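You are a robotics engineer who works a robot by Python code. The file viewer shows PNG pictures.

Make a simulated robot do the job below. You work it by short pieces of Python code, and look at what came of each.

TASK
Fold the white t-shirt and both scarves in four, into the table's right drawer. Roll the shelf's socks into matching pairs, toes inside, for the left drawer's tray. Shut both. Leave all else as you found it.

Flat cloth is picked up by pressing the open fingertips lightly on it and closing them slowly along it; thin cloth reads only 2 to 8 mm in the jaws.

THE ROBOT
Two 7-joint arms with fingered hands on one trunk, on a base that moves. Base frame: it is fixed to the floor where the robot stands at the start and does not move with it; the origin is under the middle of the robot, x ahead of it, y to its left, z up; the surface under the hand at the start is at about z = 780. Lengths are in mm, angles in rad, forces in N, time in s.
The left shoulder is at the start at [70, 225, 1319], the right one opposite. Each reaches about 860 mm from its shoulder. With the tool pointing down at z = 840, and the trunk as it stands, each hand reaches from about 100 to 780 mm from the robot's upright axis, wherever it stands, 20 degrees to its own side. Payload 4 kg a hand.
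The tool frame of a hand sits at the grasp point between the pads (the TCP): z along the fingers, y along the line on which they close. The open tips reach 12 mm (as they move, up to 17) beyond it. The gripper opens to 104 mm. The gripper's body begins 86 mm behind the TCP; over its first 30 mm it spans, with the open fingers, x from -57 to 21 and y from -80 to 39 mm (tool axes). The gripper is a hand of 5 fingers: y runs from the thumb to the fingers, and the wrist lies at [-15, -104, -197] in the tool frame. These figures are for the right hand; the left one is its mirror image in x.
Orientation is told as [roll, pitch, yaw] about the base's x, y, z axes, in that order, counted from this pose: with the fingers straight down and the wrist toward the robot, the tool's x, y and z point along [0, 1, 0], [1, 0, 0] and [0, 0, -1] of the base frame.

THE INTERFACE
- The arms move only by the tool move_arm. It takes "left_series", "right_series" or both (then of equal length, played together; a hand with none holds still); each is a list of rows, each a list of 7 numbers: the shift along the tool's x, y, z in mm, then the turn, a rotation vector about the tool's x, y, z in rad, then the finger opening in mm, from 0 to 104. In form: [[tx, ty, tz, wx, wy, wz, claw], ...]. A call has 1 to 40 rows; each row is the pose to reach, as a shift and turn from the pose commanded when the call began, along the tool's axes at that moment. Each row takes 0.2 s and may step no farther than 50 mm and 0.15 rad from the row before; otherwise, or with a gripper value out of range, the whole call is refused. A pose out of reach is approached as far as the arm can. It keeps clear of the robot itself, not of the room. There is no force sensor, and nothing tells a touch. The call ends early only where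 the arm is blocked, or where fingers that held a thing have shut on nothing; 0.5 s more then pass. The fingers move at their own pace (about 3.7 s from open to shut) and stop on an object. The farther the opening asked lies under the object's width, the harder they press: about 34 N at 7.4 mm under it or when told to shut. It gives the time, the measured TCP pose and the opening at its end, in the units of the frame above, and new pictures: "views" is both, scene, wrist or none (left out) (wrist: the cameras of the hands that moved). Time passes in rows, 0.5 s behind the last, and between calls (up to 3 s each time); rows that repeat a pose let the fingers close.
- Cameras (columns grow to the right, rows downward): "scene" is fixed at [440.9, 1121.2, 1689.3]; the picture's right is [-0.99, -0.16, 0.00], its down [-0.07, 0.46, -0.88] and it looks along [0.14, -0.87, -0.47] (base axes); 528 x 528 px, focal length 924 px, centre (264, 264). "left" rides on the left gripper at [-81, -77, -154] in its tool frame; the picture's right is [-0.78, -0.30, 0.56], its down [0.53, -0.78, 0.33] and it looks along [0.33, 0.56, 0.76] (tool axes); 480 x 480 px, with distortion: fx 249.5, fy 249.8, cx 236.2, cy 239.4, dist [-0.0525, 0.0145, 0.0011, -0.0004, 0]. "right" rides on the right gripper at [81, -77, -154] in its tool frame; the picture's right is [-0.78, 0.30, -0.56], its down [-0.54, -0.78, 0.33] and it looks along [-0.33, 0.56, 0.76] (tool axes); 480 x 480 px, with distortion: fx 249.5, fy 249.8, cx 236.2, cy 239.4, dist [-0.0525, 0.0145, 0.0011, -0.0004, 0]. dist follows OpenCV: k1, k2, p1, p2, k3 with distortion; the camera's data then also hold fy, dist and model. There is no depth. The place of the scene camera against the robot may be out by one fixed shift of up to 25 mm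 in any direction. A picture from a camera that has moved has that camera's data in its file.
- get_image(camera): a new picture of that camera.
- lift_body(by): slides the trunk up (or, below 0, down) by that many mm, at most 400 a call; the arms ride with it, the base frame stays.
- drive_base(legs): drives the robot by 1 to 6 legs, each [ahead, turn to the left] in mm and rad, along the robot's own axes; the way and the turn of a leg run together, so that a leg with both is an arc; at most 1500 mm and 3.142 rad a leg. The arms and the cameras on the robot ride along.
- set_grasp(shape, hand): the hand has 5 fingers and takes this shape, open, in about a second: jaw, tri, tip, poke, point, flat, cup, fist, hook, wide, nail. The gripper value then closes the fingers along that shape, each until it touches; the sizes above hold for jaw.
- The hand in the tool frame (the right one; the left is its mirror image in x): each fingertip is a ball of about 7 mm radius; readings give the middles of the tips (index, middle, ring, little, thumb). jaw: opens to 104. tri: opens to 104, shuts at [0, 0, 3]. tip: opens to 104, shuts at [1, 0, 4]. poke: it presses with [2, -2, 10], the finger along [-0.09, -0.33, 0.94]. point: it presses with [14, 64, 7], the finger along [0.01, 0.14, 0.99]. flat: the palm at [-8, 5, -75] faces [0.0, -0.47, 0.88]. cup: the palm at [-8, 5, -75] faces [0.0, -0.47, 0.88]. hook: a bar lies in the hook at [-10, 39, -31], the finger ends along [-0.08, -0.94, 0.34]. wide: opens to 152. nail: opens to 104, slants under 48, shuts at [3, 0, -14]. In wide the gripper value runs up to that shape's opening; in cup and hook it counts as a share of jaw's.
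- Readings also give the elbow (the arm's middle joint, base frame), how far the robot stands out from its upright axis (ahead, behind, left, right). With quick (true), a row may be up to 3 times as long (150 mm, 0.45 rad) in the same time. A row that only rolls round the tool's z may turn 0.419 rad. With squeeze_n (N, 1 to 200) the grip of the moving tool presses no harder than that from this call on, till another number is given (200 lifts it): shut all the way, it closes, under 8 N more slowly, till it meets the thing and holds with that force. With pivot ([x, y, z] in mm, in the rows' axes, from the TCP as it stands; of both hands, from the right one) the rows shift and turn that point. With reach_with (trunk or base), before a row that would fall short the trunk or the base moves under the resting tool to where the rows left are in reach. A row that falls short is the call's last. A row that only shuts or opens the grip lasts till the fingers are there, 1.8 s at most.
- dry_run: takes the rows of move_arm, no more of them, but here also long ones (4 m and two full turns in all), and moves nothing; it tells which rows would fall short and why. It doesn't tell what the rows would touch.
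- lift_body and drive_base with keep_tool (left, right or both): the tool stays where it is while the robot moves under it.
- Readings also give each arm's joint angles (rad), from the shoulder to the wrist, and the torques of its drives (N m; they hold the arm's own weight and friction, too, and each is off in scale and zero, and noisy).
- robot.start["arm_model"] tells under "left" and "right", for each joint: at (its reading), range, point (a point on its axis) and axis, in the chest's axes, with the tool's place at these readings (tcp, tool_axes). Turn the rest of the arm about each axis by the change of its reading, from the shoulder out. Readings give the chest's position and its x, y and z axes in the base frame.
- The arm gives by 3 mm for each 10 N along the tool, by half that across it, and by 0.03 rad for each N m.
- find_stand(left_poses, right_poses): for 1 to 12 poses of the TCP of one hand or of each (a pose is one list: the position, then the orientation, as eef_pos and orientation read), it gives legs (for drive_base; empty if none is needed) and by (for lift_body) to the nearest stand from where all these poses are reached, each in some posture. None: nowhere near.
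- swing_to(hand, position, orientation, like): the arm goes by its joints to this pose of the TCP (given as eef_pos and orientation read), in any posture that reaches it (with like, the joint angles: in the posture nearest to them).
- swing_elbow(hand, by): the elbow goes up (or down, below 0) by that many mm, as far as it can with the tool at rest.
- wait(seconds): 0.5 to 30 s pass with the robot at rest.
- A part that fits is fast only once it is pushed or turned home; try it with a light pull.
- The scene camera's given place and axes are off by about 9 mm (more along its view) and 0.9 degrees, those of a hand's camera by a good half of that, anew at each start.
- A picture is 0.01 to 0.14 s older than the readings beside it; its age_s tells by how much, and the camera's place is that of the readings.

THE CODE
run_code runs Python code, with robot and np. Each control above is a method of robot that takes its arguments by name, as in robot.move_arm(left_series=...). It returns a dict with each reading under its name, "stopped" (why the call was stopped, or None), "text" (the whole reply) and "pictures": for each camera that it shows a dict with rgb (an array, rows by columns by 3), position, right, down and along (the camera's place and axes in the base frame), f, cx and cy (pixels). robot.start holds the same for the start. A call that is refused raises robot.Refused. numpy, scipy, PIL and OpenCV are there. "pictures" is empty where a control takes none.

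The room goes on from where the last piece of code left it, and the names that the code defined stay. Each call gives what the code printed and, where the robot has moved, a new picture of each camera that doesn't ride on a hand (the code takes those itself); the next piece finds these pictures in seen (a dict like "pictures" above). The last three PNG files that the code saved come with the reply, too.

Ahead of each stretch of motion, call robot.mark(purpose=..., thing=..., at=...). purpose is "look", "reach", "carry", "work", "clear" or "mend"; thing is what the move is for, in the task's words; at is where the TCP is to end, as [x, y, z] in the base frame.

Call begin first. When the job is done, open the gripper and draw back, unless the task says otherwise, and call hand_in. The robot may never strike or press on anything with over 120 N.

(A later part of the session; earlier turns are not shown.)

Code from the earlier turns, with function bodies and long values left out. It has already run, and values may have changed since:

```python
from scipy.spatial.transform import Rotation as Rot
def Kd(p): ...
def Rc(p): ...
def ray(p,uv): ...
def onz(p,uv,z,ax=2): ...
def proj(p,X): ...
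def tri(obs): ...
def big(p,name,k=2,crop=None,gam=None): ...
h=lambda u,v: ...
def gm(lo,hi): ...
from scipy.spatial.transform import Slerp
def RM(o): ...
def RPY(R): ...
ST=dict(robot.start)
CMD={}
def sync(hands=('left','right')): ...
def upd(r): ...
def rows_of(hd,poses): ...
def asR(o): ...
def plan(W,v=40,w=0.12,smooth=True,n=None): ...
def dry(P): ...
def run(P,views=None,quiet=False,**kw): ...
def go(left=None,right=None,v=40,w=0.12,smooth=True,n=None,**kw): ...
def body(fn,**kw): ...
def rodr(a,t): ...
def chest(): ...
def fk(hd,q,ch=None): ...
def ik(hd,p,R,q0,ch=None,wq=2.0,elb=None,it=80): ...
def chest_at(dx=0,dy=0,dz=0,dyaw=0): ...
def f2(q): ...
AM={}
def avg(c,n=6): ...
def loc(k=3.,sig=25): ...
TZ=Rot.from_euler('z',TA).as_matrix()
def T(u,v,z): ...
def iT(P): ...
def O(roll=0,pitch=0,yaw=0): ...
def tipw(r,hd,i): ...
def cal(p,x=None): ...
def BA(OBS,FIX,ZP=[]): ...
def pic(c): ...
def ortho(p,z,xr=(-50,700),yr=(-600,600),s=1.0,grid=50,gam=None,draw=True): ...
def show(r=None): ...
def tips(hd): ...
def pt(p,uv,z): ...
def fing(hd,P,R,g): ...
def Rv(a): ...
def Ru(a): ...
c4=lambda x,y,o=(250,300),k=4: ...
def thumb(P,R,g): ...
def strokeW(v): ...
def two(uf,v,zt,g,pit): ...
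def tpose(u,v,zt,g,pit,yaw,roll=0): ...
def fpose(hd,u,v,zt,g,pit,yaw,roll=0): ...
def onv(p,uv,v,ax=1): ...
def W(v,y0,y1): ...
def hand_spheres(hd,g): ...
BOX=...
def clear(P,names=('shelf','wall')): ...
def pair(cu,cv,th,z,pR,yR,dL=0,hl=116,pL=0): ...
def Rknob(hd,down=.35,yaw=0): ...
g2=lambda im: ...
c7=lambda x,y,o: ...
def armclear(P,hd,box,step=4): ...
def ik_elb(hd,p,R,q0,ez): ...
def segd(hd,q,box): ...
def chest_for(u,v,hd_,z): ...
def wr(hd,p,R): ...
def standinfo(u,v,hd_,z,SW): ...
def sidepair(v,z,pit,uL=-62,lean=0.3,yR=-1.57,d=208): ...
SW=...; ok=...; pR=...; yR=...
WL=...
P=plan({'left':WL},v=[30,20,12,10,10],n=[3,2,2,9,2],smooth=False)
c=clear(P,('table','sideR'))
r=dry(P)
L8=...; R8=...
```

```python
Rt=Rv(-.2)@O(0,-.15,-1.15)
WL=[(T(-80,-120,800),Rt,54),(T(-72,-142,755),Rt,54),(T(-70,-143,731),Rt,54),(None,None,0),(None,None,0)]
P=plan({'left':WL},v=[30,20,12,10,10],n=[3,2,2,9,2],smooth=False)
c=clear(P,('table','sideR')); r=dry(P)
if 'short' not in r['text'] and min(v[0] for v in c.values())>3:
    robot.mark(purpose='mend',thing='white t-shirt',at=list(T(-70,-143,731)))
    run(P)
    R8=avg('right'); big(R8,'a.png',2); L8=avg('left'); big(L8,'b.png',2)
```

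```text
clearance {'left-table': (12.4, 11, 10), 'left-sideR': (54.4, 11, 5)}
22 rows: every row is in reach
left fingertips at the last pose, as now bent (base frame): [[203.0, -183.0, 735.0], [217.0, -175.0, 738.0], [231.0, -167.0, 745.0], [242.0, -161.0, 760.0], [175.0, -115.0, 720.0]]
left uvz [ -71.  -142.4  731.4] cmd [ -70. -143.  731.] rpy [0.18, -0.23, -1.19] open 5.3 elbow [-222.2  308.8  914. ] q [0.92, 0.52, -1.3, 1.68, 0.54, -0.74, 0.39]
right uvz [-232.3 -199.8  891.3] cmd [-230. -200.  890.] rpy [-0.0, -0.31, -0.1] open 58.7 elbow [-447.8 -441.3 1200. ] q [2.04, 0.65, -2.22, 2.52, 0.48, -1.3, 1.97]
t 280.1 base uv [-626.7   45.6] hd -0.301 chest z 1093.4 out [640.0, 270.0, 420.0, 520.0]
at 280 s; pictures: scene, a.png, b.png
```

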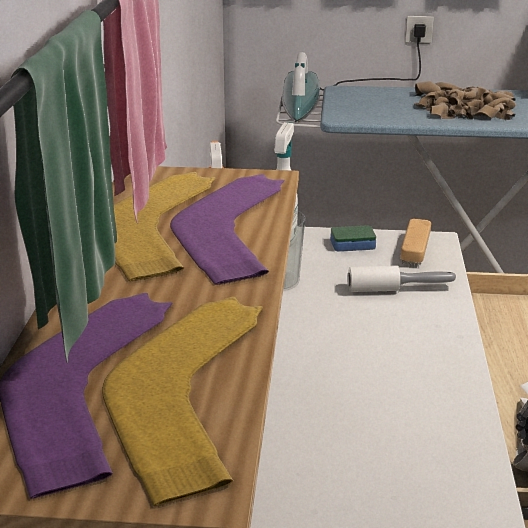

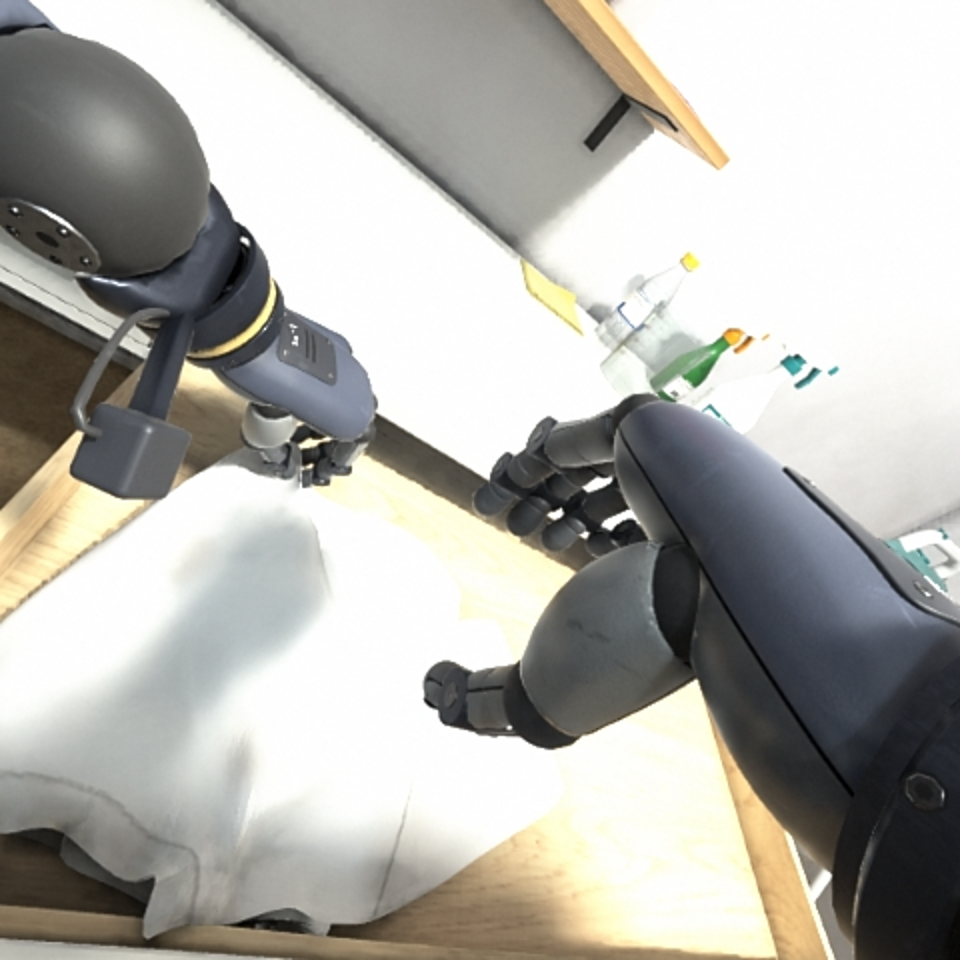

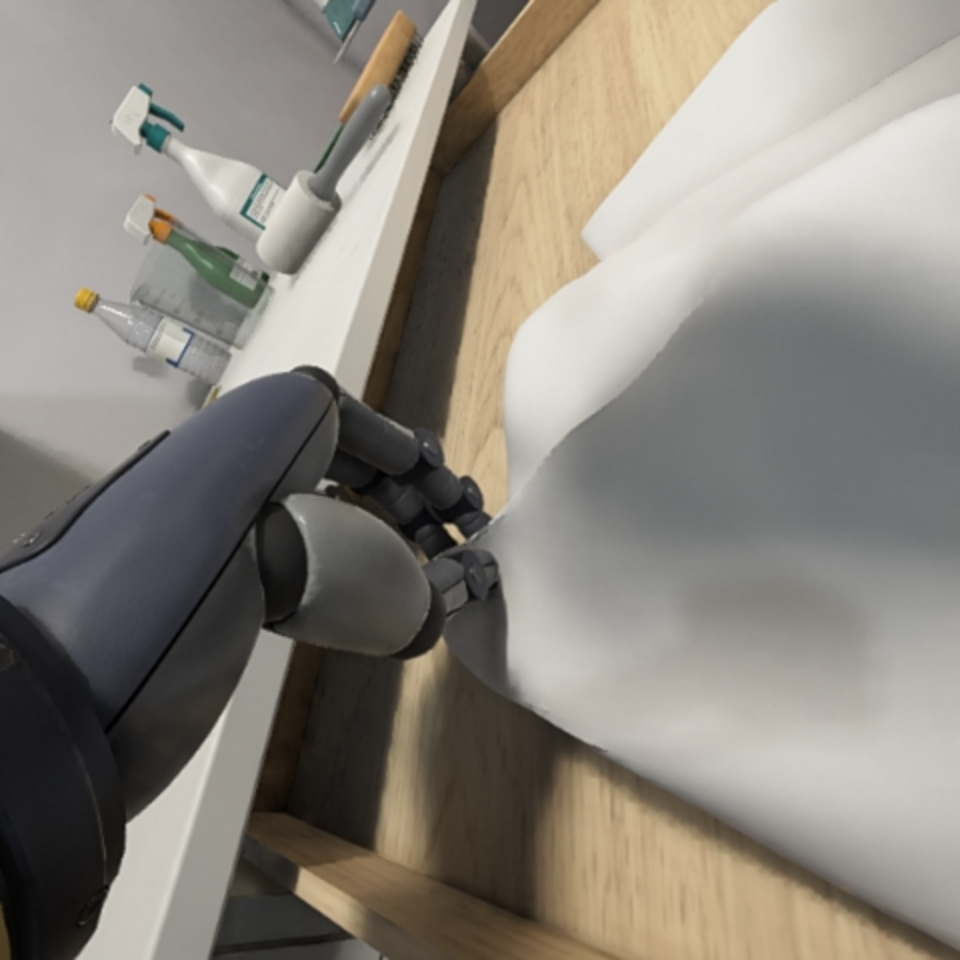

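```python
R1_=Rv(-.35)@O(0,-.3,-1.0); R2_=Rv(-.45)@O(0,-.3,-.85)
WL=[(T(-52,-115,720),R1_,0),(T(-22,-84,703),R2_,0)]
P=plan({'left':WL},v=14)
c=clear(P,('table','sideR')); r=dry(P); armclear(P,'left','sideR',2)
if 'short' not in r['text'] and min(v[0] for v in c.values())>2:
    run(P)
    R8=avg('right'); big(R8,'a.png',2); L8=avg('left'); big(L8,'b.png',2)
```

```text
clearance {'left-table': (-10.0, 6, 10), 'left-sideR': (-16.0, 6, 6)}
6 rows: every row is in reach
left fingertips at the last pose, as now bent (base frame): [[237.0, -99.0, 704.0], [248.0, -86.0, 711.0], [254.0, -69.0, 716.0], [256.0, -58.0, 731.0], [232.0, -84.0, 700.0]]
arm axis to sideR 111 last q [0.45, 0.51, -0.93, 1.69, -0.23, -0.52, 0.63]
at 280 s; pictures: scene
```

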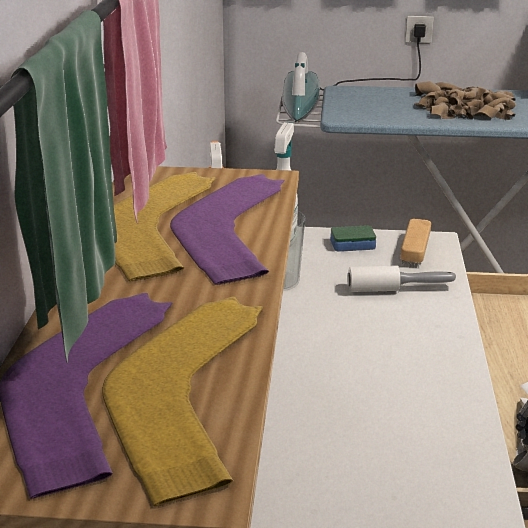

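```python
def cl1(hd,p,R,g,names):
    S=hand_spheres(hd,g); X=iT(S[:,:3]@R.T+p); m=1e9
    for n_ in names:
        lo,hi=map(np.array,BOX[n_]); m=min(m,(np.linalg.norm(np.maximum(0,np.maximum(lo-X,X-hi)),axis=1)-S[:,3]).min())
    return m
BOX['floorR']=([-340,-745,600],[140,-30,680])
res=[]
for tu,tv in((-26,-92),(-34,-92)):
  res=[]
  for le in np.arange(0,.8,.1):
    for pi_ in np.arange(-.5,.3,.1):
        for ya_ in np.arange(-1.2,.1,.1):
            R=Rv(-le)@O(0,pi_,ya_); d=min(cl1('left',T(tu,tv,705),R,g,('table','sideR','floorR')) for g in(0,30))
            res.append((min(d,9)-6*Rot.from_matrix(R@Rt.T).magnitude(),d,le,pi_,ya_))
  res.sort(reverse=True); print(tu,[f2(x) for x in res[:3]])
```

```text
-26 [[-0.61, 0.92, 0.2, 0.1, -1.2], [-0.73, 0.57, 0.1, -0.0, -1.2], [-0.78, 0.75, 0.2, 0.1, -1.1]]
-34 [[-0.61, 0.92, 0.2, 0.1, -1.2], [-0.64, 0.67, 0.1, -0.0, -1.1], [-0.73, 0.57, 0.1, -0.0, -1.2]]
at 280 s; pictures: none, as the robot has not moved
```

```python
def hand_spheres(hd,g):
    s=1 if hd=='right' else -1; a=g/2+7; S=[]
    for x,z,xb in((6,4,12),(-11,4,-8),(-27,0,-27),(-42,-13,-46)):
        ch=np.array([(x,a,z),(x+(xb-x)*.2,a*.85+11,z-18),(x+(xb-x)*.45,a*.62+22,z*.6-40),(xb,30,-85)],float)
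        for i in range(3):
            for t in np.linspace(0,1,2 if i<2 else 4,endpoint=False): S.append((*(ch[i]+(ch[i+1]-ch[i])*t),8 if i==0 else 10))
        S.append((*ch[3],13))
    ch=np.array([(0,-a-1,3),(0,-a*.75-16,-24),(0,-a*.35-32,-55),(0,-42,-90)],float)
    for i,r_ in enumerate((9,12,18)):
        for t in(0,.33,.67): S.append((*(ch[i]+(ch[i+1]-ch[i])*t),r_))
    S+=[(x,y,z,20) for x in(2,-18,-38) for y,z in((10,-97),(-20,-112))]+[(-15,-55,-137,40),(-15,-80,-167,42),(-15,-104,-197,47),(81,-77,-154,24)]
    S=np.array(S,float); S[:,0]*=s; return S
for tu,tv in((-26,-92),(-36,-92)):
  res=[]
  for le in np.arange(0,.9,.1):
    for pi_ in np.arange(-.6,.4,.1):
        for ya_ in np.arange(-1.2,.3,.1):
            R=Rv(-le)@O(0,pi_,ya_); d=min(cl1('left',T(tu,tv,705),R,g,('table','sideR','floorR')) for g in(0,24))
            res.append((min(d,7)-6*Rot.from_matrix(R@Rt.T).magnitude(),d,le,pi_,ya_))
  res.sort(reverse=True); print(tu,[f2(x) for x in res[:4]])
```

```text
-26 [[-1.38, 2.73, 0.8, -0.0, -0.7], [-2.14, 2.59, 0.8, 0.1, -0.5], [-2.31, 1.48, 0.8, -0.0, -0.8], [-2.41, 2.07, 0.8, -0.0, -0.6]]
-36 [[2.75, 6.18, 0.8, 0.1, -0.9], [2.72, 6.12, 0.8, 0.2, -1.2], [2.58, 6.18, 0.8, 0.2, -0.8], [2.23, 5.52, 0.8, 0.2, -1.1]]
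at 280 s; pictures: none, as the robot has not moved
```

```python
show()
L=avg('left');Rr=avg('right');S=avg('scene')
big(L,'l.png',2);big(Rr,'r.png',2);big(S,'s.png',2)
```

```text
left uvz [ -71.  -142.4  731.4] cmd [ -70. -143.  731.] rpy [0.18, -0.23, -1.19] open 5.3 elbow [-222.2  308.8  914. ] q [0.92, 0.52, -1.3, 1.68, 0.54, -0.74, 0.39]
right uvz [-232.3 -199.8  891.3] cmd [-230. -200.  890.] rpy [-0.0, -0.31, -0.1] open 58.7 elbow [-447.8 -441.3 1200. ] q [2.04, 0.65, -2.22, 2.52, 0.48, -1.3, 1.97]
t 280.1 base uv [-626.7   45.6] hd -0.301 chest z 1093.4 out [640.0, 270.0, 420.0, 520.0]
at 280 s; pictures: l.png, r.png, s.png
```

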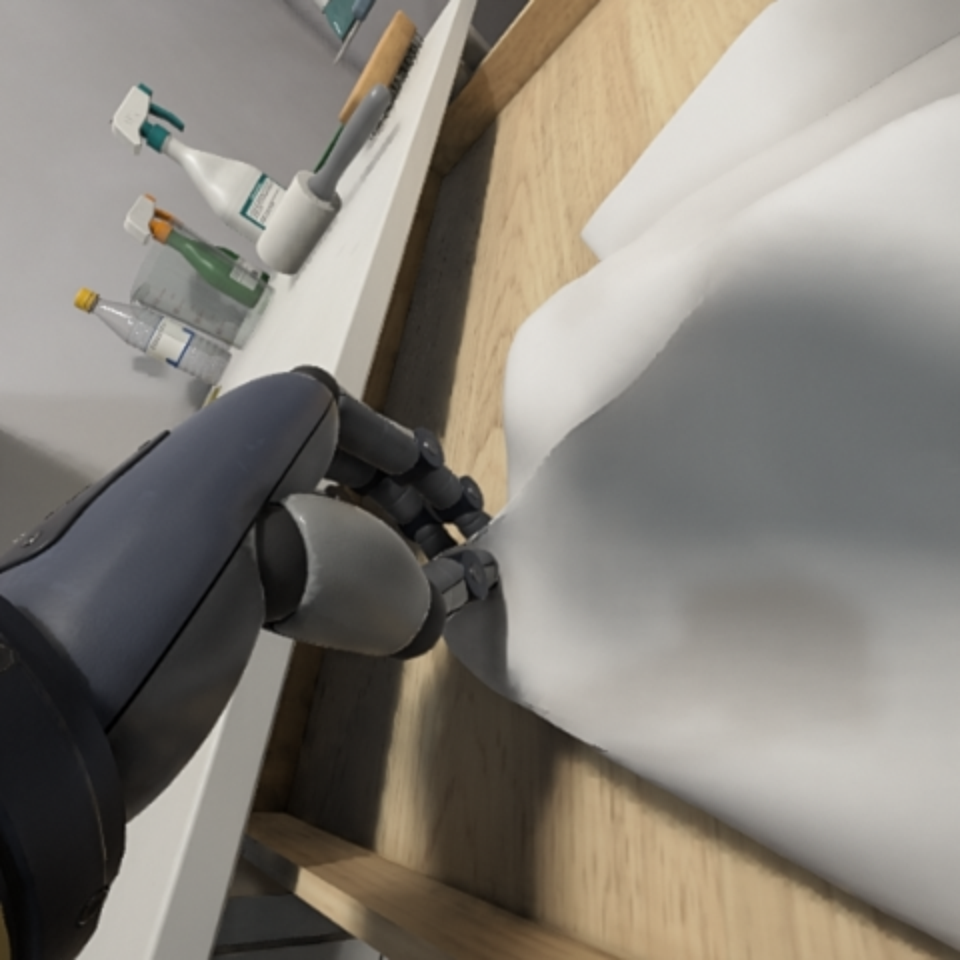

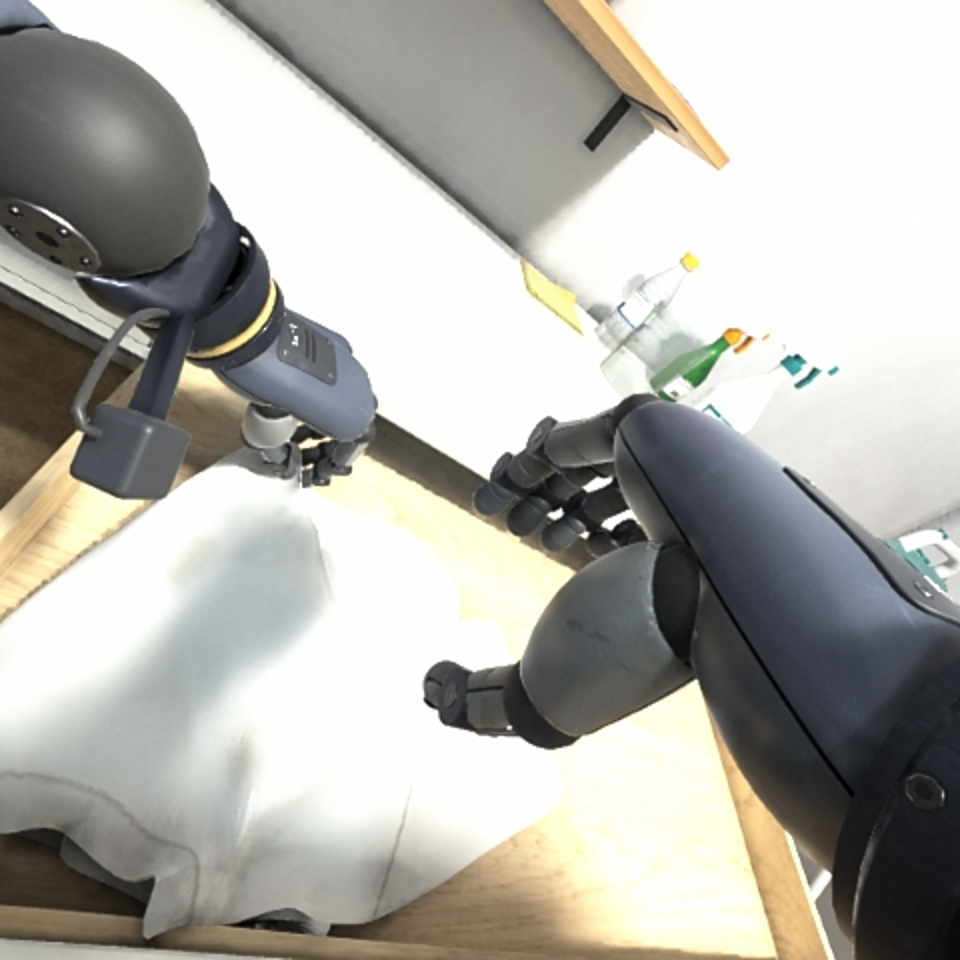

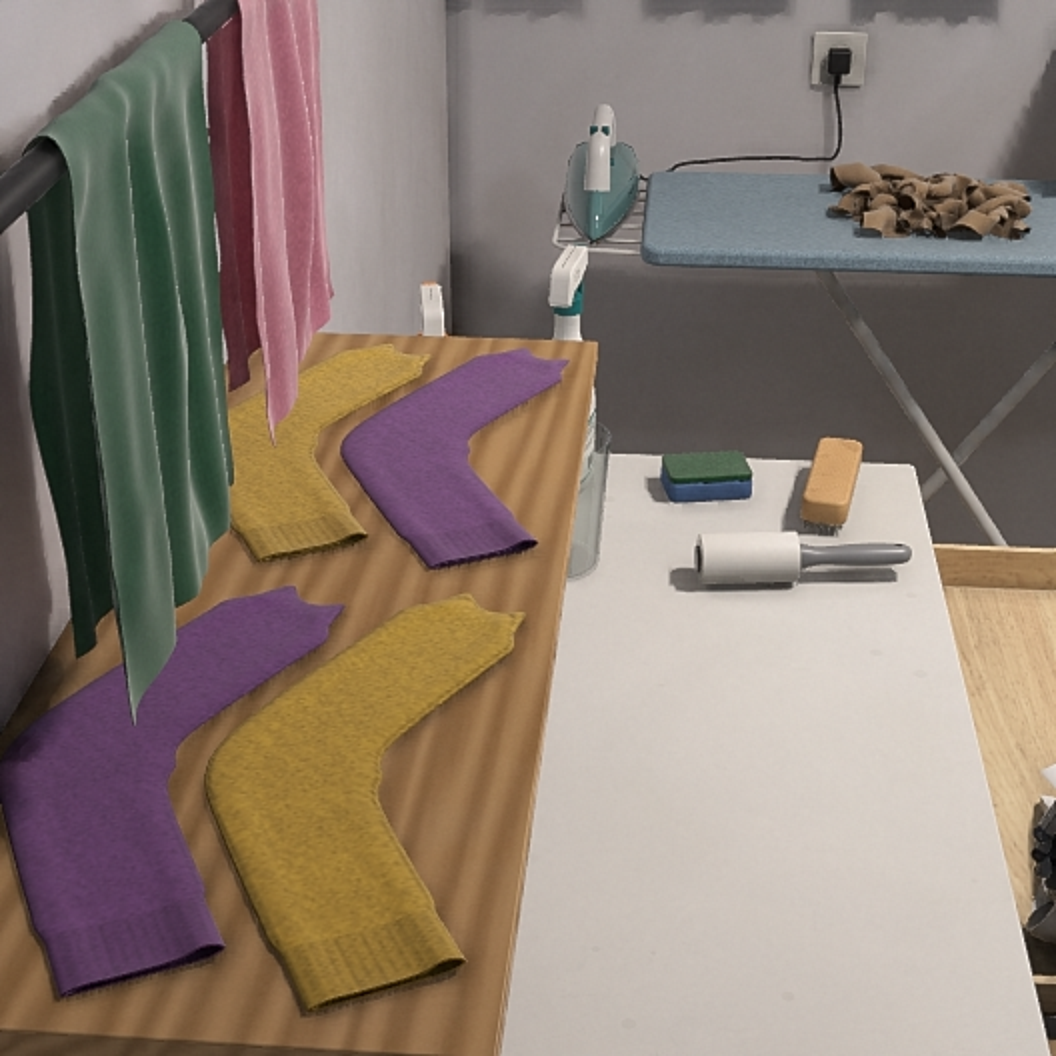

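```python
print(BOX)
R2=Rv(-.8)@O(0,.1,-.9)
P=plan({'left':[(T(-50,-115,722),Rv(-.55)@O(0,0,-1.0),None),(T(-36,-92,705),R2,None)]},v=14,w=.08)
clear(P,('table','sideR','floorR'));dry(P)
print(R2.T@TZ)
```

```text
{'shelf': ([355, -404, 1075], [690, 496, 1098]), 'wall': ([675, -2000, 0], [900, 2000, 2500]), 'table': ([0, -835, 755], [660, 825, 780]), 'drawerR': ([-357, -745, 667], [0, -30, 746]), 'sideR': ([-340, -42, 667], [0, -30, 731]), 'frontR': ([-357, -745, 667], [-339, -30, 746]), 'floorR': ([-340, -745, 600], [140, -30, 680])}
clearance {'left-table': (13.7, 7, 27), 'left-sideR': (9.5, 8, 42), 'left-floorR': (10.8, 8, 36)}
8 rows: every row is in reach
left fingertips at the last pose, as now bent (base frame): [[226.0, -107.0, 703.0], [234.0, -95.0, 714.0], [237.0, -80.0, 723.0], [237.0, -73.0, 741.0], [218.0, -93.0, 702.0]]
[[ 0.5  0.6  0.6]
 [ 0.5 -0.8  0.4]
 [ 0.7  0.1 -0.7]]
at 280 s; pictures: scene
```

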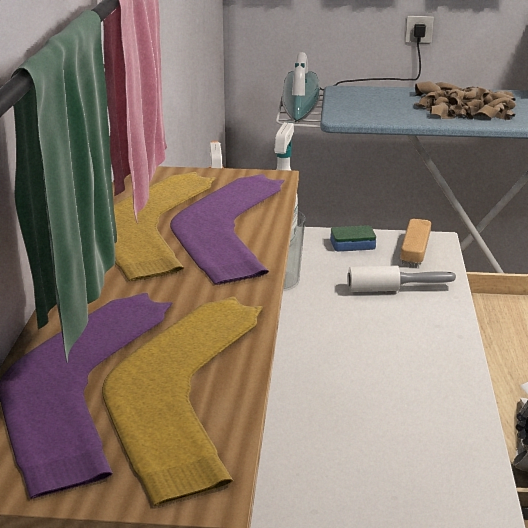

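```python
robot.mark(purpose='work',thing='white t-shirt',at=list(map(float,T(-36,-92,705))))
r=run(P)
L=avg('left');Rr=avg('right')
big(L,'l.png',2);big(Rr,'r.png',2)
```

```text
left uvz [-37.5 -91.4 706.6] cmd [-36. -92. 705.] rpy [0.65, -0.38, -1.0] open 2.7 elbow [-273.4  308.6  853. ] q [0.66, 0.46, -1.27, 1.71, -0.42, -1.0, 0.78]
right uvz [-232.6 -199.9  891.4] cmd [-230. -200.  890.] rpy [-0.0, -0.31, -0.1] open 58.7 elbow [-447.8 -441.3 1200. ] q [2.04, 0.65, -2.22, 2.52, 0.49, -1.3, 1.97]
t 282.5 base uv [-626.7   45.6] hd -0.301 chest z 1093.1 out [640.0, 270.0, 410.0, 520.0]
at 283 s; pictures: scene, l.png, r.png
```

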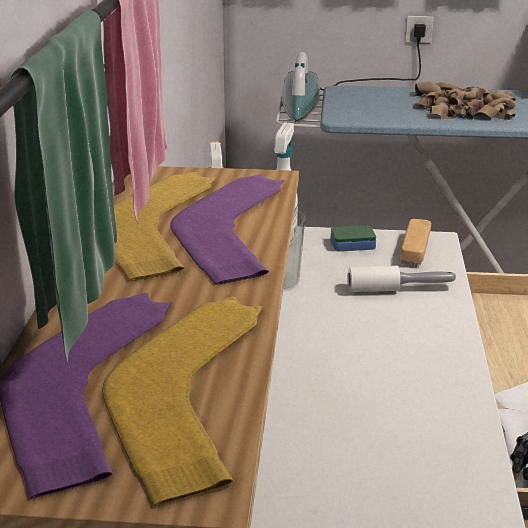

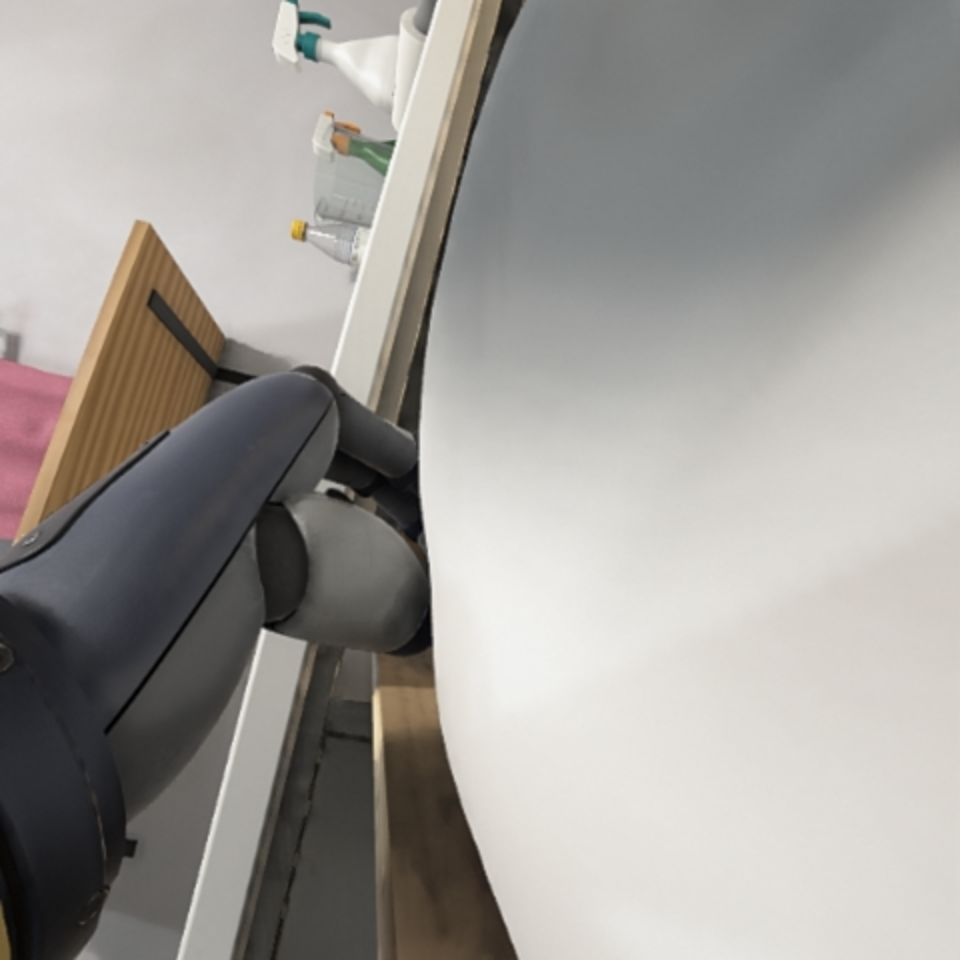

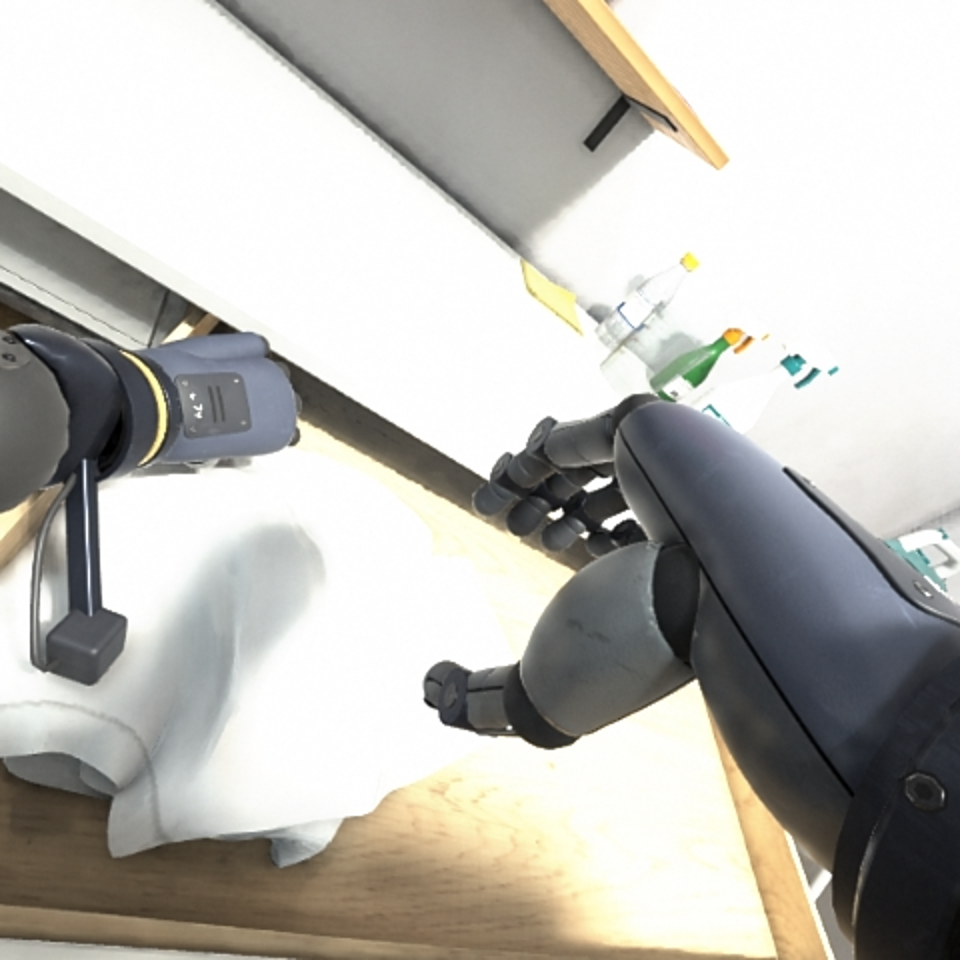

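```python
P=plan({'left':[(T(-37,-92,706),R2,24),(T(-52,-90,745),Rv(-.6)@O(0,.05,-.9),26),(T(-110,-80,840),Rv(-.2)@O(0,-.1,-.8),40),(T(-170,-60,900),O(0,-.15,-.6),50)]},v=[10,16,30,35],w=.1,n=[4,0,0,0])
clear(P,('table','sideR','floorR'));r=dry(P)
if 'short' not in r['text']:
    robot.mark(purpose='clear',thing='white t-shirt',at=list(map(float,T(-170,-60,900))))
    r=run(P)
L=avg('left');Rr=avg('right')
big(L,'l.png',2);big(Rr,'r.png',2)
```

```text
clearance {'left-table': (5.7, 5, 27), 'left-sideR': (6.2, 4, 42), 'left-floorR': (7.3, 4, 36)}
13 rows: every row is in reach
left fingertips at the last pose, as now bent (base frame): [[91.0, -85.0, 898.0], [98.0, -69.0, 898.0], [102.0, -51.0, 901.0], [109.0, -38.0, 913.0], [80.0, -73.0, 899.0]]
left uvz [-171.8  -59.6  900.2] cmd [-170.  -60.  900.] rpy [0.0, -0.15, -0.6] open 48.5 elbow [-228.3  307.2  905. ] q [0.86, 0.49, -0.89, 2.35, 0.49, -1.77, 0.93]
right uvz [-232.2 -199.8  891.2] cmd [-230. -200.  890.] rpy [0.0, -0.3, -0.1] open 58.7 elbow [-447.8 -441.3 1200. ] q [2.04, 0.65, -2.22, 2.52, 0.48, -1.3, 1.97]
t 286.5 base uv [-626.7   45.6] hd -0.301 chest z 1093.7 out [530.0, 270.0, 420.0, 520.0]
at 287 s; pictures: scene, l.png, r.png
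```

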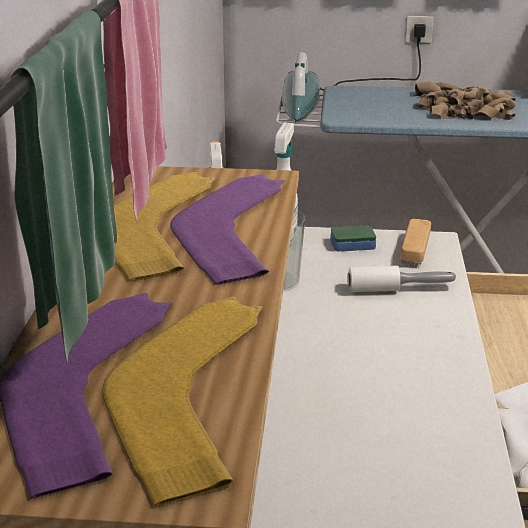

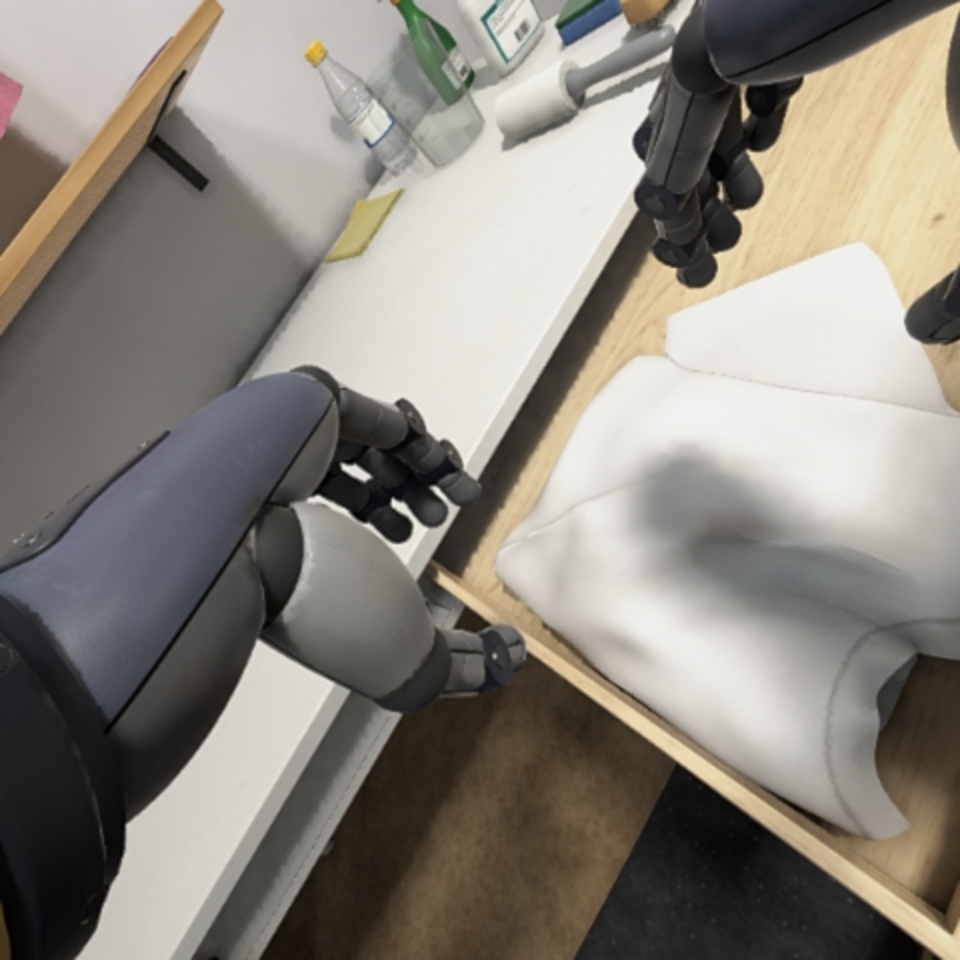

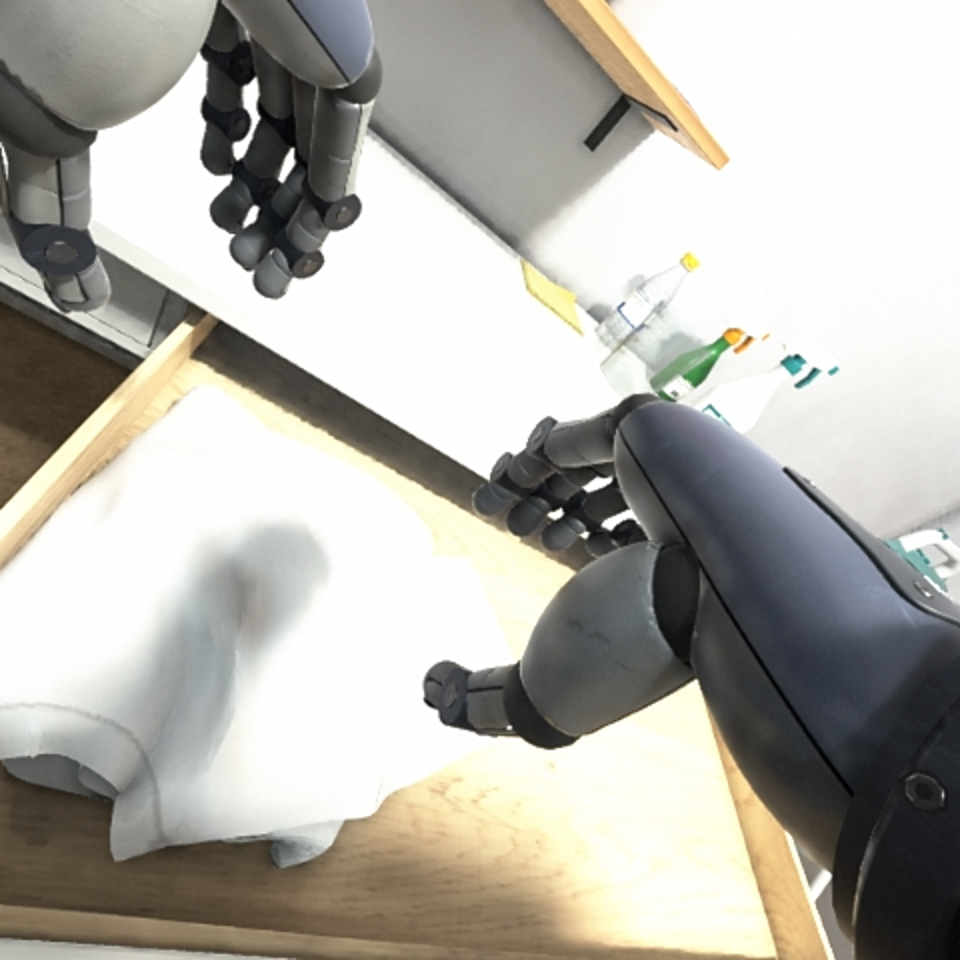

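```python
Ls,Rs=L,Rr
ortho(L,700,xr=(-380,30),yr=(-520,20),s=1.7).save('ol.png'); ortho(Rr,700,xr=(-380,30),yr=(-520,20),s=1.7).save('or.png')
print(iT(L['position']),iT(Rr['position']))
for nm,a,b in [('collar seam top?',(880,628),(135,745)),('far corner',(500,560),(205,388)),('collar left tip',(905,825),None),('sleeve a',(668,320),(470,560))]:
    if b: X,e=tri([(L,h(*a)),(Rr,h(*b))]); print(nm,iT(X),e)
```

```text
[-304.5  -70.  1034.8] [-342.5 -106.2 1016.9]
collar seam top? [-272.3 -131.9  736.6] [1.6, 1.6]
far corner [-38.3 -66.7 727.6] [1.5, 1.5]
sleeve a [  -2.1 -369.4  651.5] [2.7, 2.7]
at 287 s; pictures: ol.png, or.png
```

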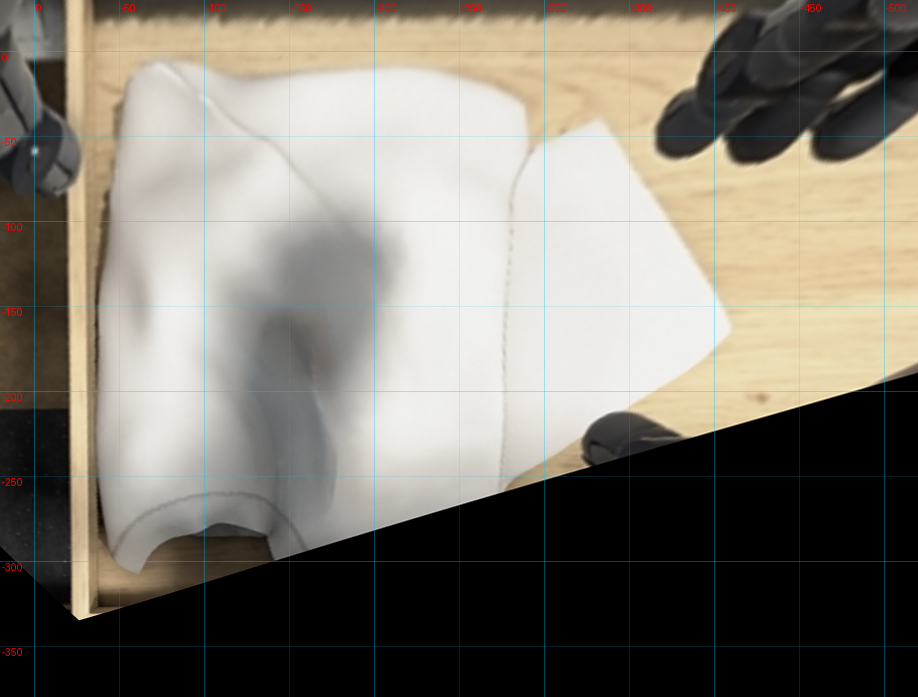

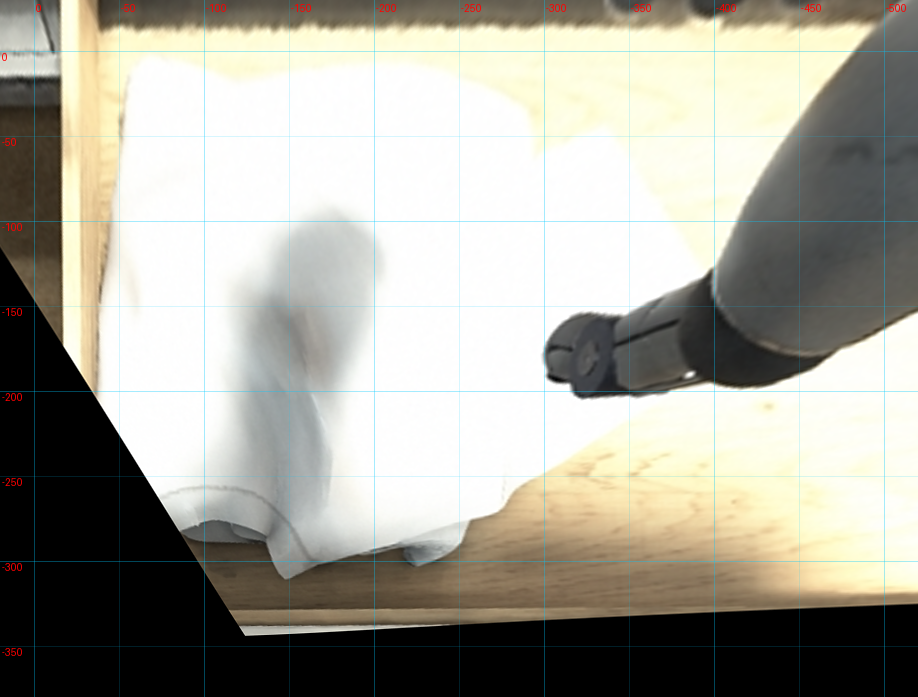

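```python
Rk=Rknob('right')
Rp=O(0,-.12,-.25)
Wl=[(T(-172,-95,800),O(0,-.14,-.4),90),(T(-175,-118,745),Rp,100),(T(-175,-118,706),Rp,100),(None,None,None),(T(-175,-105,790),O(0,-.14,-.4),90),(T(-170,-60,900),O(0,-.15,-.6),60)]
Rm1=Slerp([0,1],Rot.from_matrix([CMD['right'][1],Rk]))
Wr=[(T(-260,-290,895),Rm1(.15).as_matrix(),56),(T(-300,-350,880),Rm1(.35).as_matrix(),54),(T(-350,-385,850),Rm1(.6).as_matrix(),54),(T(-385,-388,820),Rm1(.75).as_matrix(),54),(T(-415,-388,770),Rm1(.9).as_matrix(),54),(T(-415,-388,715),Rk,54)]
P=plan({'left':Wl,'right':Wr},v=[35,30,14,30,30,40],w=.12,n=[0,0,0,3,0,0])
clear(P,('table','sideR','frontR','floorR'));r=dry(P)
print(r.keys())
q=np.array(ST['right_joint angles'])
for i in range(0,len(P['right']),3):
    q,e=ik('right',*P['right'][i][:2],q); print(i,f2(q),round(e,1),iT(fk('right',q)[2][3]).round())
for q0 in ([.3,.3,-.5,1.8,.2,-1.2,.5],[0,.3,0,1.8,0,0,0],[-.5,.3,0,1.8,1,0,0]):
  for p_ in (T(-415,-388,715),T(20,-388,710)):
    q,e=ik('right',p_,Rk,np.array(q0)); print(f2(q),round(e,1),iT(fk('right',q)[2][3]).round())
print(AM['right']['range'])
```

```text
clearance {'left-table': (100.8, 7, 29), 'left-sideR': (39.9, 11, 29), 'left-frontR': (90.0, 14, 42), 'left-floorR': (7.1, 14, 36), 'right-table': (228.1, 1, 0), 'right-sideR': (226.9, 1, 36), 'right-frontR': (42.9, 19, 0), 'right-floorR': (70.5, 20, 9), 'hands': (24.4, 1)}
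20 rows: right hand would fall short: row 1, 2, 3, 4, 5, 6, 7, 8, 9, 10, 11, 12, 13, 14, 15, 16, 17, 18, 19, 20 (row 1: joint 4 at its end (1 is at the shoulder); short by 18.0 mm and 0.052 rad; another posture of the arm reaches the last pose; with reach_with the robot looks for a place from which the rows are in reach)
left fingertips at the last pose, as now bent (base frame): [[109.0, -94.0, 902.0], [118.0, -79.0, 902.0], [127.0, -65.0, 905.0], [134.0, -52.0, 918.0], [57.0, -57.0, 893.0]]
right fingertips at the last pose, as now bent (base frame): [[-126.0, -454.0, 720.0], [-132.0, -455.0, 704.0], [-142.0, -456.0, 690.0], [-157.0, -459.0, 681.0], [-135.0, -380.0, 715.0]]
dict_keys(['stopped', 'text', 'right hand would fall short', 'left fingertips at the last pose, as now bent (base frame)', 'right fingertips at the last pose, as now bent (base frame)', 'pictures'])
0 [2.24, 0.64, -2.48, 2.5, 0.41, -1.12, 2.16] 15.1 [-464. -464. 1237.]
3 [2.19, 1.26, -2.56, 2.5, 0.16, -0.94, 1.96] 35.7 [-618. -543. 1130.]
6 [2.01, 1.74, -2.56, 2.5, -0.23, -0.76, 2.1] 36.4 [-751. -516. 1047.]
9 [1.77, 1.84, -2.56, 2.5, -0.66, -0.82, 2.57] 28.4 [-786. -499. 1050.]
12 [1.49, 1.75, -2.56, 2.5, -0.93, -1.11, 2.99] 18.5 [-766. -512. 1069.]
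15 [1.62, 2.15, -2.56, 2.5, -0.82, -0.72, 2.99] 65.9 [-867. -434. 1060.]
18 [1.65, 2.24, -2.56, 2.5, -0.65, -0.66, 2.99] 113.6 [-886. -410. 1053.]
[-0.85, -0.17, 0.35, 2.2, 0.6, -0.03, 0.89] 0.0 [-831.  -93.  864.]
[0.41, -0.07, -0.1, 1.15, -1.11, -0.55, 2.5] 0.0 [-475. -228.  792.]
[-0.85, -0.18, 0.35, 2.2, 0.74, -0.04, 0.75] 0.0 [-830.  -91.  863.]
[0.46, -0.39, 0.46, 1.15, -1.35, -0.21, 2.18] 0.0 [-441. -142.  821.]
[-0.93, 0.12, 0.17, 2.2, 1.73, 0.3, -0.09] 0.0 [-875. -176.  879.]
[0.4, -0.15, 0.04, 1.15, 1.96, 0.46, -0.72] 0.0 [-469. -204.  795.]
[[-1.15192, 2.96706], [-0.40143, 2.56563], [-2.56563, 2.56563], [0.03491, 2.51327], [-2.86234, 2.86234], [-2.00713, 2.00713], [-3.00197, 3.00197]]
at 287 s; pictures: scene
```

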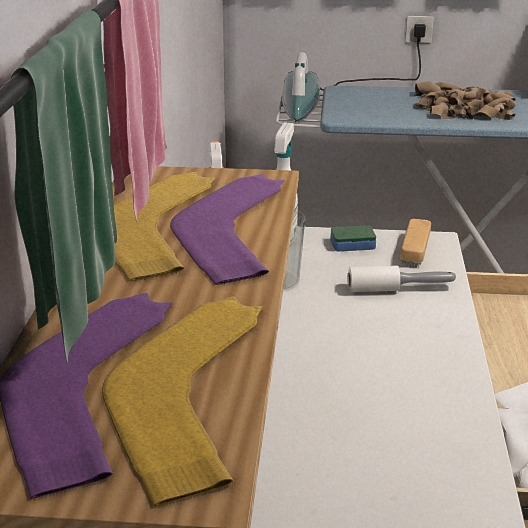

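```python
robot.mark(purpose='reach',thing='right drawer',at=list(map(float,T(-420,-390,800))))
r=body('lift_body',by=80)
tp=T(-420,-390,800); Rt_=Rknob('right',down=.55)
for q0 in ([-.85,.2,.2,2.2,.6,0,.9],[-.5,.5,0,2.2,0,-.5,1.5]):
    q,e=ik('right',tp,Rt_,np.array(q0)); print(f2(q),e,iT(fk('right',q)[2][3]).round())
    q1=q
    for p_ in (T(-415,-388,715),T(-200,-388,712),T(25,-388,710)):
        q1,e=ik('right',p_,Rk,q1); print('   ',f2(q1),round(e,1),iT(fk('right',q1)[2][3]).round())
```

```text
left uvz [-172.   -60.1  979.9] cmd [-172.   -60.1  979.9] rpy [0.01, -0.15, -0.6] open 48.5 elbow [-228.2  309.2  987. ] q [0.87, 0.5, -0.9, 2.35, 0.5, -1.76, 0.94]
right uvz [-232.1 -200.2  970.3] cmd [-232.1 -200.2  970.3] rpy [-0.0, -0.3, -0.09] open 58.7 elbow [-445.7 -440.4 1280. ] q [2.03, 0.65, -2.22, 2.52, 0.49, -1.3, 1.97]
t 288.1 base uv [-626.7   45.6] hd -0.301 chest z 1173.9 out [530.0, 270.0, 420.0, 520.0]
[-0.82, -0.3, 0.43, 2.34, 0.35, -0.34, 0.95] 0.0021740241387514995 [-805.  -61.  942.]
    [-0.78, -0.09, 0.28, 1.9, 0.4, 0.19, 1.1] 0.0 [-822. -124.  923.]
    [-0.16, -0.35, 0.39, 1.63, 0.17, -0.04, 0.9] 0.0 [-622.  -99.  859.]
    [0.59, -0.34, 0.7, 0.73, 0.17, 0.27, 0.55] 0.0 [-414. -173.  914.]
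[-0.88, -0.12, 0.32, 2.34, -0.16, -0.32, 1.57] 0.0017565963618310235 [-843. -107.  950.]
    [-0.75, -0.17, 0.35, 1.9, -0.12, 0.17, 1.58] 0.0 [-808. -103.  920.]
    [-0.17, -0.33, 0.37, 1.63, -0.32, -0.04, 1.41] 0.0 [-625. -103.  858.]
    [0.48, -0.09, -0.06, 0.8, -1.57, -0.47, 2.99] 8.7 [-453. -232.  883.]
at 288 s; pictures: scene
```

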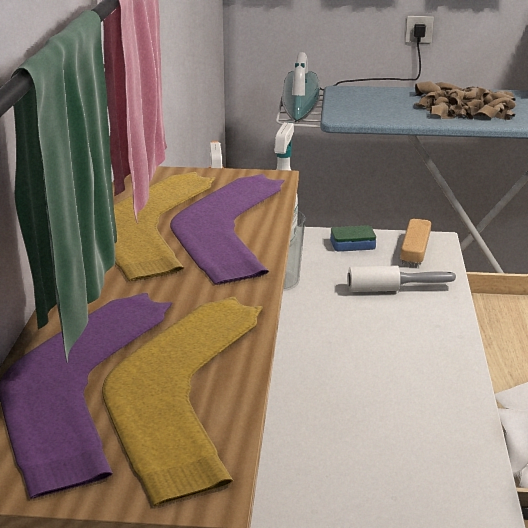

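```python
for Rq,nm in ((O(0,-.9,-.2),'O'),(O(0,-1.1,-.1),'O2')):
  for q0 in ([-.6,.7,-.1,2.2,.2,-.3,.5],[-.5,1.0,-.3,2.2,0,-.5,1.0]):
    q1=np.array(q0)
    for p_ in (T(-400,-440,800),T(-395,-440,705),T(-200,-440,705),T(28,-440,705)):
        q1,e=ik('right',p_,Rq,q1,wq=4); print(nm,'   ',f2(q1),round(e,1),iT(fk('right',q1)[2][3]).round(),iT(fk('right',q1)[2][5]).round())
    print()
```

```text
O     [-0.91, 0.49, 0.33, 2.0, 0.16, 0.4, 0.39] 0.0 [-876. -302.  976.] [-618. -411.  841.]
O     [-0.71, 0.45, 0.17, 1.65, 0.1, 0.6, 0.35] 0.0 [-836. -298.  930.] [-613. -411.  746.]
O     [-0.17, 0.39, -0.04, 1.44, 0.03, 0.31, 0.32] 0.0 [-691. -318.  861.] [-418. -411.  746.]
O     [0.64, 0.15, -0.19, 0.44, -0.08, 0.51, 0.27] 0.0 [-433. -317.  915.] [-190. -411.  746.]

O     [-0.88, 0.42, 0.37, 2.0, -0.08, 0.4, 0.6] 0.0 [-872. -281.  963.] [-618. -411.  841.]
O     [-0.69, 0.36, 0.25, 1.65, -0.13, 0.6, 0.52] 0.0 [-831. -273.  919.] [-613. -411.  746.]
O     [-0.17, 0.33, 0.02, 1.44, -0.21, 0.32, 0.51] 0.0 [-688. -303.  856.] [-418. -411.  746.]
O     [0.64, 0.12, -0.05, 0.44, -0.28, 0.51, 0.34] 0.0 [-431. -310.  913.] [-190. -411.  746.]

O2     [-0.83, 0.54, 0.26, 1.8, 0.18, 0.75, 0.38] 0.0 [-860. -321.  964.] [-623. -433.  796.]
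O2     [-0.6, 0.49, 0.1, 1.41, 0.1, 0.96, 0.37] 0.0 [-810. -316.  916.] [-618. -433.  701.]
O2     [-0.09, 0.41, -0.09, 1.2, 0.01, 0.7, 0.37] 0.0 [-669. -330.  861.] [-423. -433.  701.]
O2     [0.75, 0.15, -0.24, 0.13, -0.09, 0.9, 0.31] 22.5 [-408. -323.  938.] [-208. -423.  722.]

O2     [-0.81, 0.46, 0.31, 1.8, 0.02, 0.74, 0.51] 0.0 [-857. -299.  952.] [-623. -433.  796.]
O2     [-0.59, 0.42, 0.18, 1.41, -0.04, 0.96, 0.46] 0.0 [-807. -296.  907.] [-618. -433.  701.]
O2     [-0.1, 0.35, -0.01, 1.2, -0.14, 0.71, 0.46] 0.0 [-666. -315.  855.] [-423. -433.  701.]
O2     [0.75, 0.14, -0.14, 0.13, -0.19, 0.9, 0.32] 22.5 [-408. -323.  938.] [-208. -423.  722.]
at 288 s; pictures: none, as the robot has not moved
```

```python
Rq=O(0,-.9,-.2); tp=T(-405,-440,820)
r=body('swing_to',hand='right',position=list(map(float,tp)),orientation=list(map(float,RPY(Rq))),like=[-.9,.55,.3,2.05,.16,.35,.39])
Rp=O(0,-.12,-.25)
Wl=[(T(-173,-100,820),O(0,-.14,-.4),90),(T(-175,-118,750),Rp,100),(T(-175,-118,706),Rp,100),(None,None,None),(T(-175,-105,790),O(0,-.14,-.4),90),(T(-170,-60,900),O(0,-.15,-.6),60)]
Wr=[(T(-403,-440,770),Rq,30),(T(-398,-440,720),Rq,10),(T(-390,-440,694),Rq,0),(None,None,None),(None,None,None),(None,None,None)]
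P=plan({'left':Wl,'right':Wr},v=[40,30,14,30,30,40],w=.12,n=[0,0,0,3,0,0])
clear(P,('table','sideR','frontR','floorR'));r=dry(P)
if 'short' not in r['text']:
    robot.mark(purpose='work',thing='white t-shirt',at=list(map(float,T(-175,-118,706))))
    r=run(P)
L=avg('left');Rr=avg('right')
big(L,'l.png',2);big(Rr,'r.png',2)
```

```text
left uvz [-172.3  -60.3  980.9] cmd [-172.3  -60.3  980.9] rpy [0.0, -0.15, -0.6] open 48.5 elbow [-227.2  309.1  987. ] q [0.87, 0.5, -0.9, 2.35, 0.5, -1.77, 0.94]
right uvz [-405.5 -440.4  820.2] cmd [-405.5 -440.4  820.2] rpy [-0.0, -0.9, -0.2] open 58.7 elbow [-891.6 -277.1  989. ] q [-0.96, 0.5, 0.37, 2.06, 0.17, 0.38, 0.4]
t 295.0 base uv [-626.7   45.6] hd -0.301 chest z 1173.3 out [530.0, 270.0, 420.0, 490.0]
clearance {'left-table': (100.8, 8, 29), 'left-sideR': (39.9, 10, 29), 'left-frontR': (90.0, 13, 42), 'left-floorR': (7.1, 13, 36), 'right-table': (376.7, 3, 0), 'right-sideR': (323.7, 10, 54), 'right-frontR': (16.5, 19, 0), 'right-floorR': (36.8, 10, 0), 'hands': (260.4, 10)}
19 rows: every row is in reach
left fingertips at the last pose, as now bent (base frame): [[111.0, -94.0, 900.0], [120.0, -79.0, 900.0], [129.0, -64.0, 903.0], [136.0, -51.0, 916.0], [58.0, -56.0, 892.0]]
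right fingertips at the last pose, as now bent (base frame): [[-78.0, -465.0, 720.0], [-79.0, -482.0, 720.0], [-85.0, -498.0, 723.0], [-94.0, -511.0, 732.0], [-125.0, -465.0, 662.0]]
left uvz [-169.5  -60.1  898.9] cmd [-170.  -60.  900.] rpy [-0.0, -0.14, -0.6] open 59.9 elbow [-253.7  342.3  967. ] q [0.75, 0.59, -1.05, 2.29, 0.34, -1.53, 0.98]
right uvz [-390.  -439.2  693.2] cmd [-390. -440.  694.] rpy [-0.0, -0.9, -0.2] open 0.0 elbow [-834.3 -275.4  925. ] q [-0.68, 0.45, 0.14, 1.6, 0.1, 0.61, 0.33]
t 300.1 base uv [-626.7   45.6] hd -0.301 chest z 1173.4 out [540.0, 270.0, 450.0, 480.0]
at 300 s; pictures: scene, l.png, r.png
```

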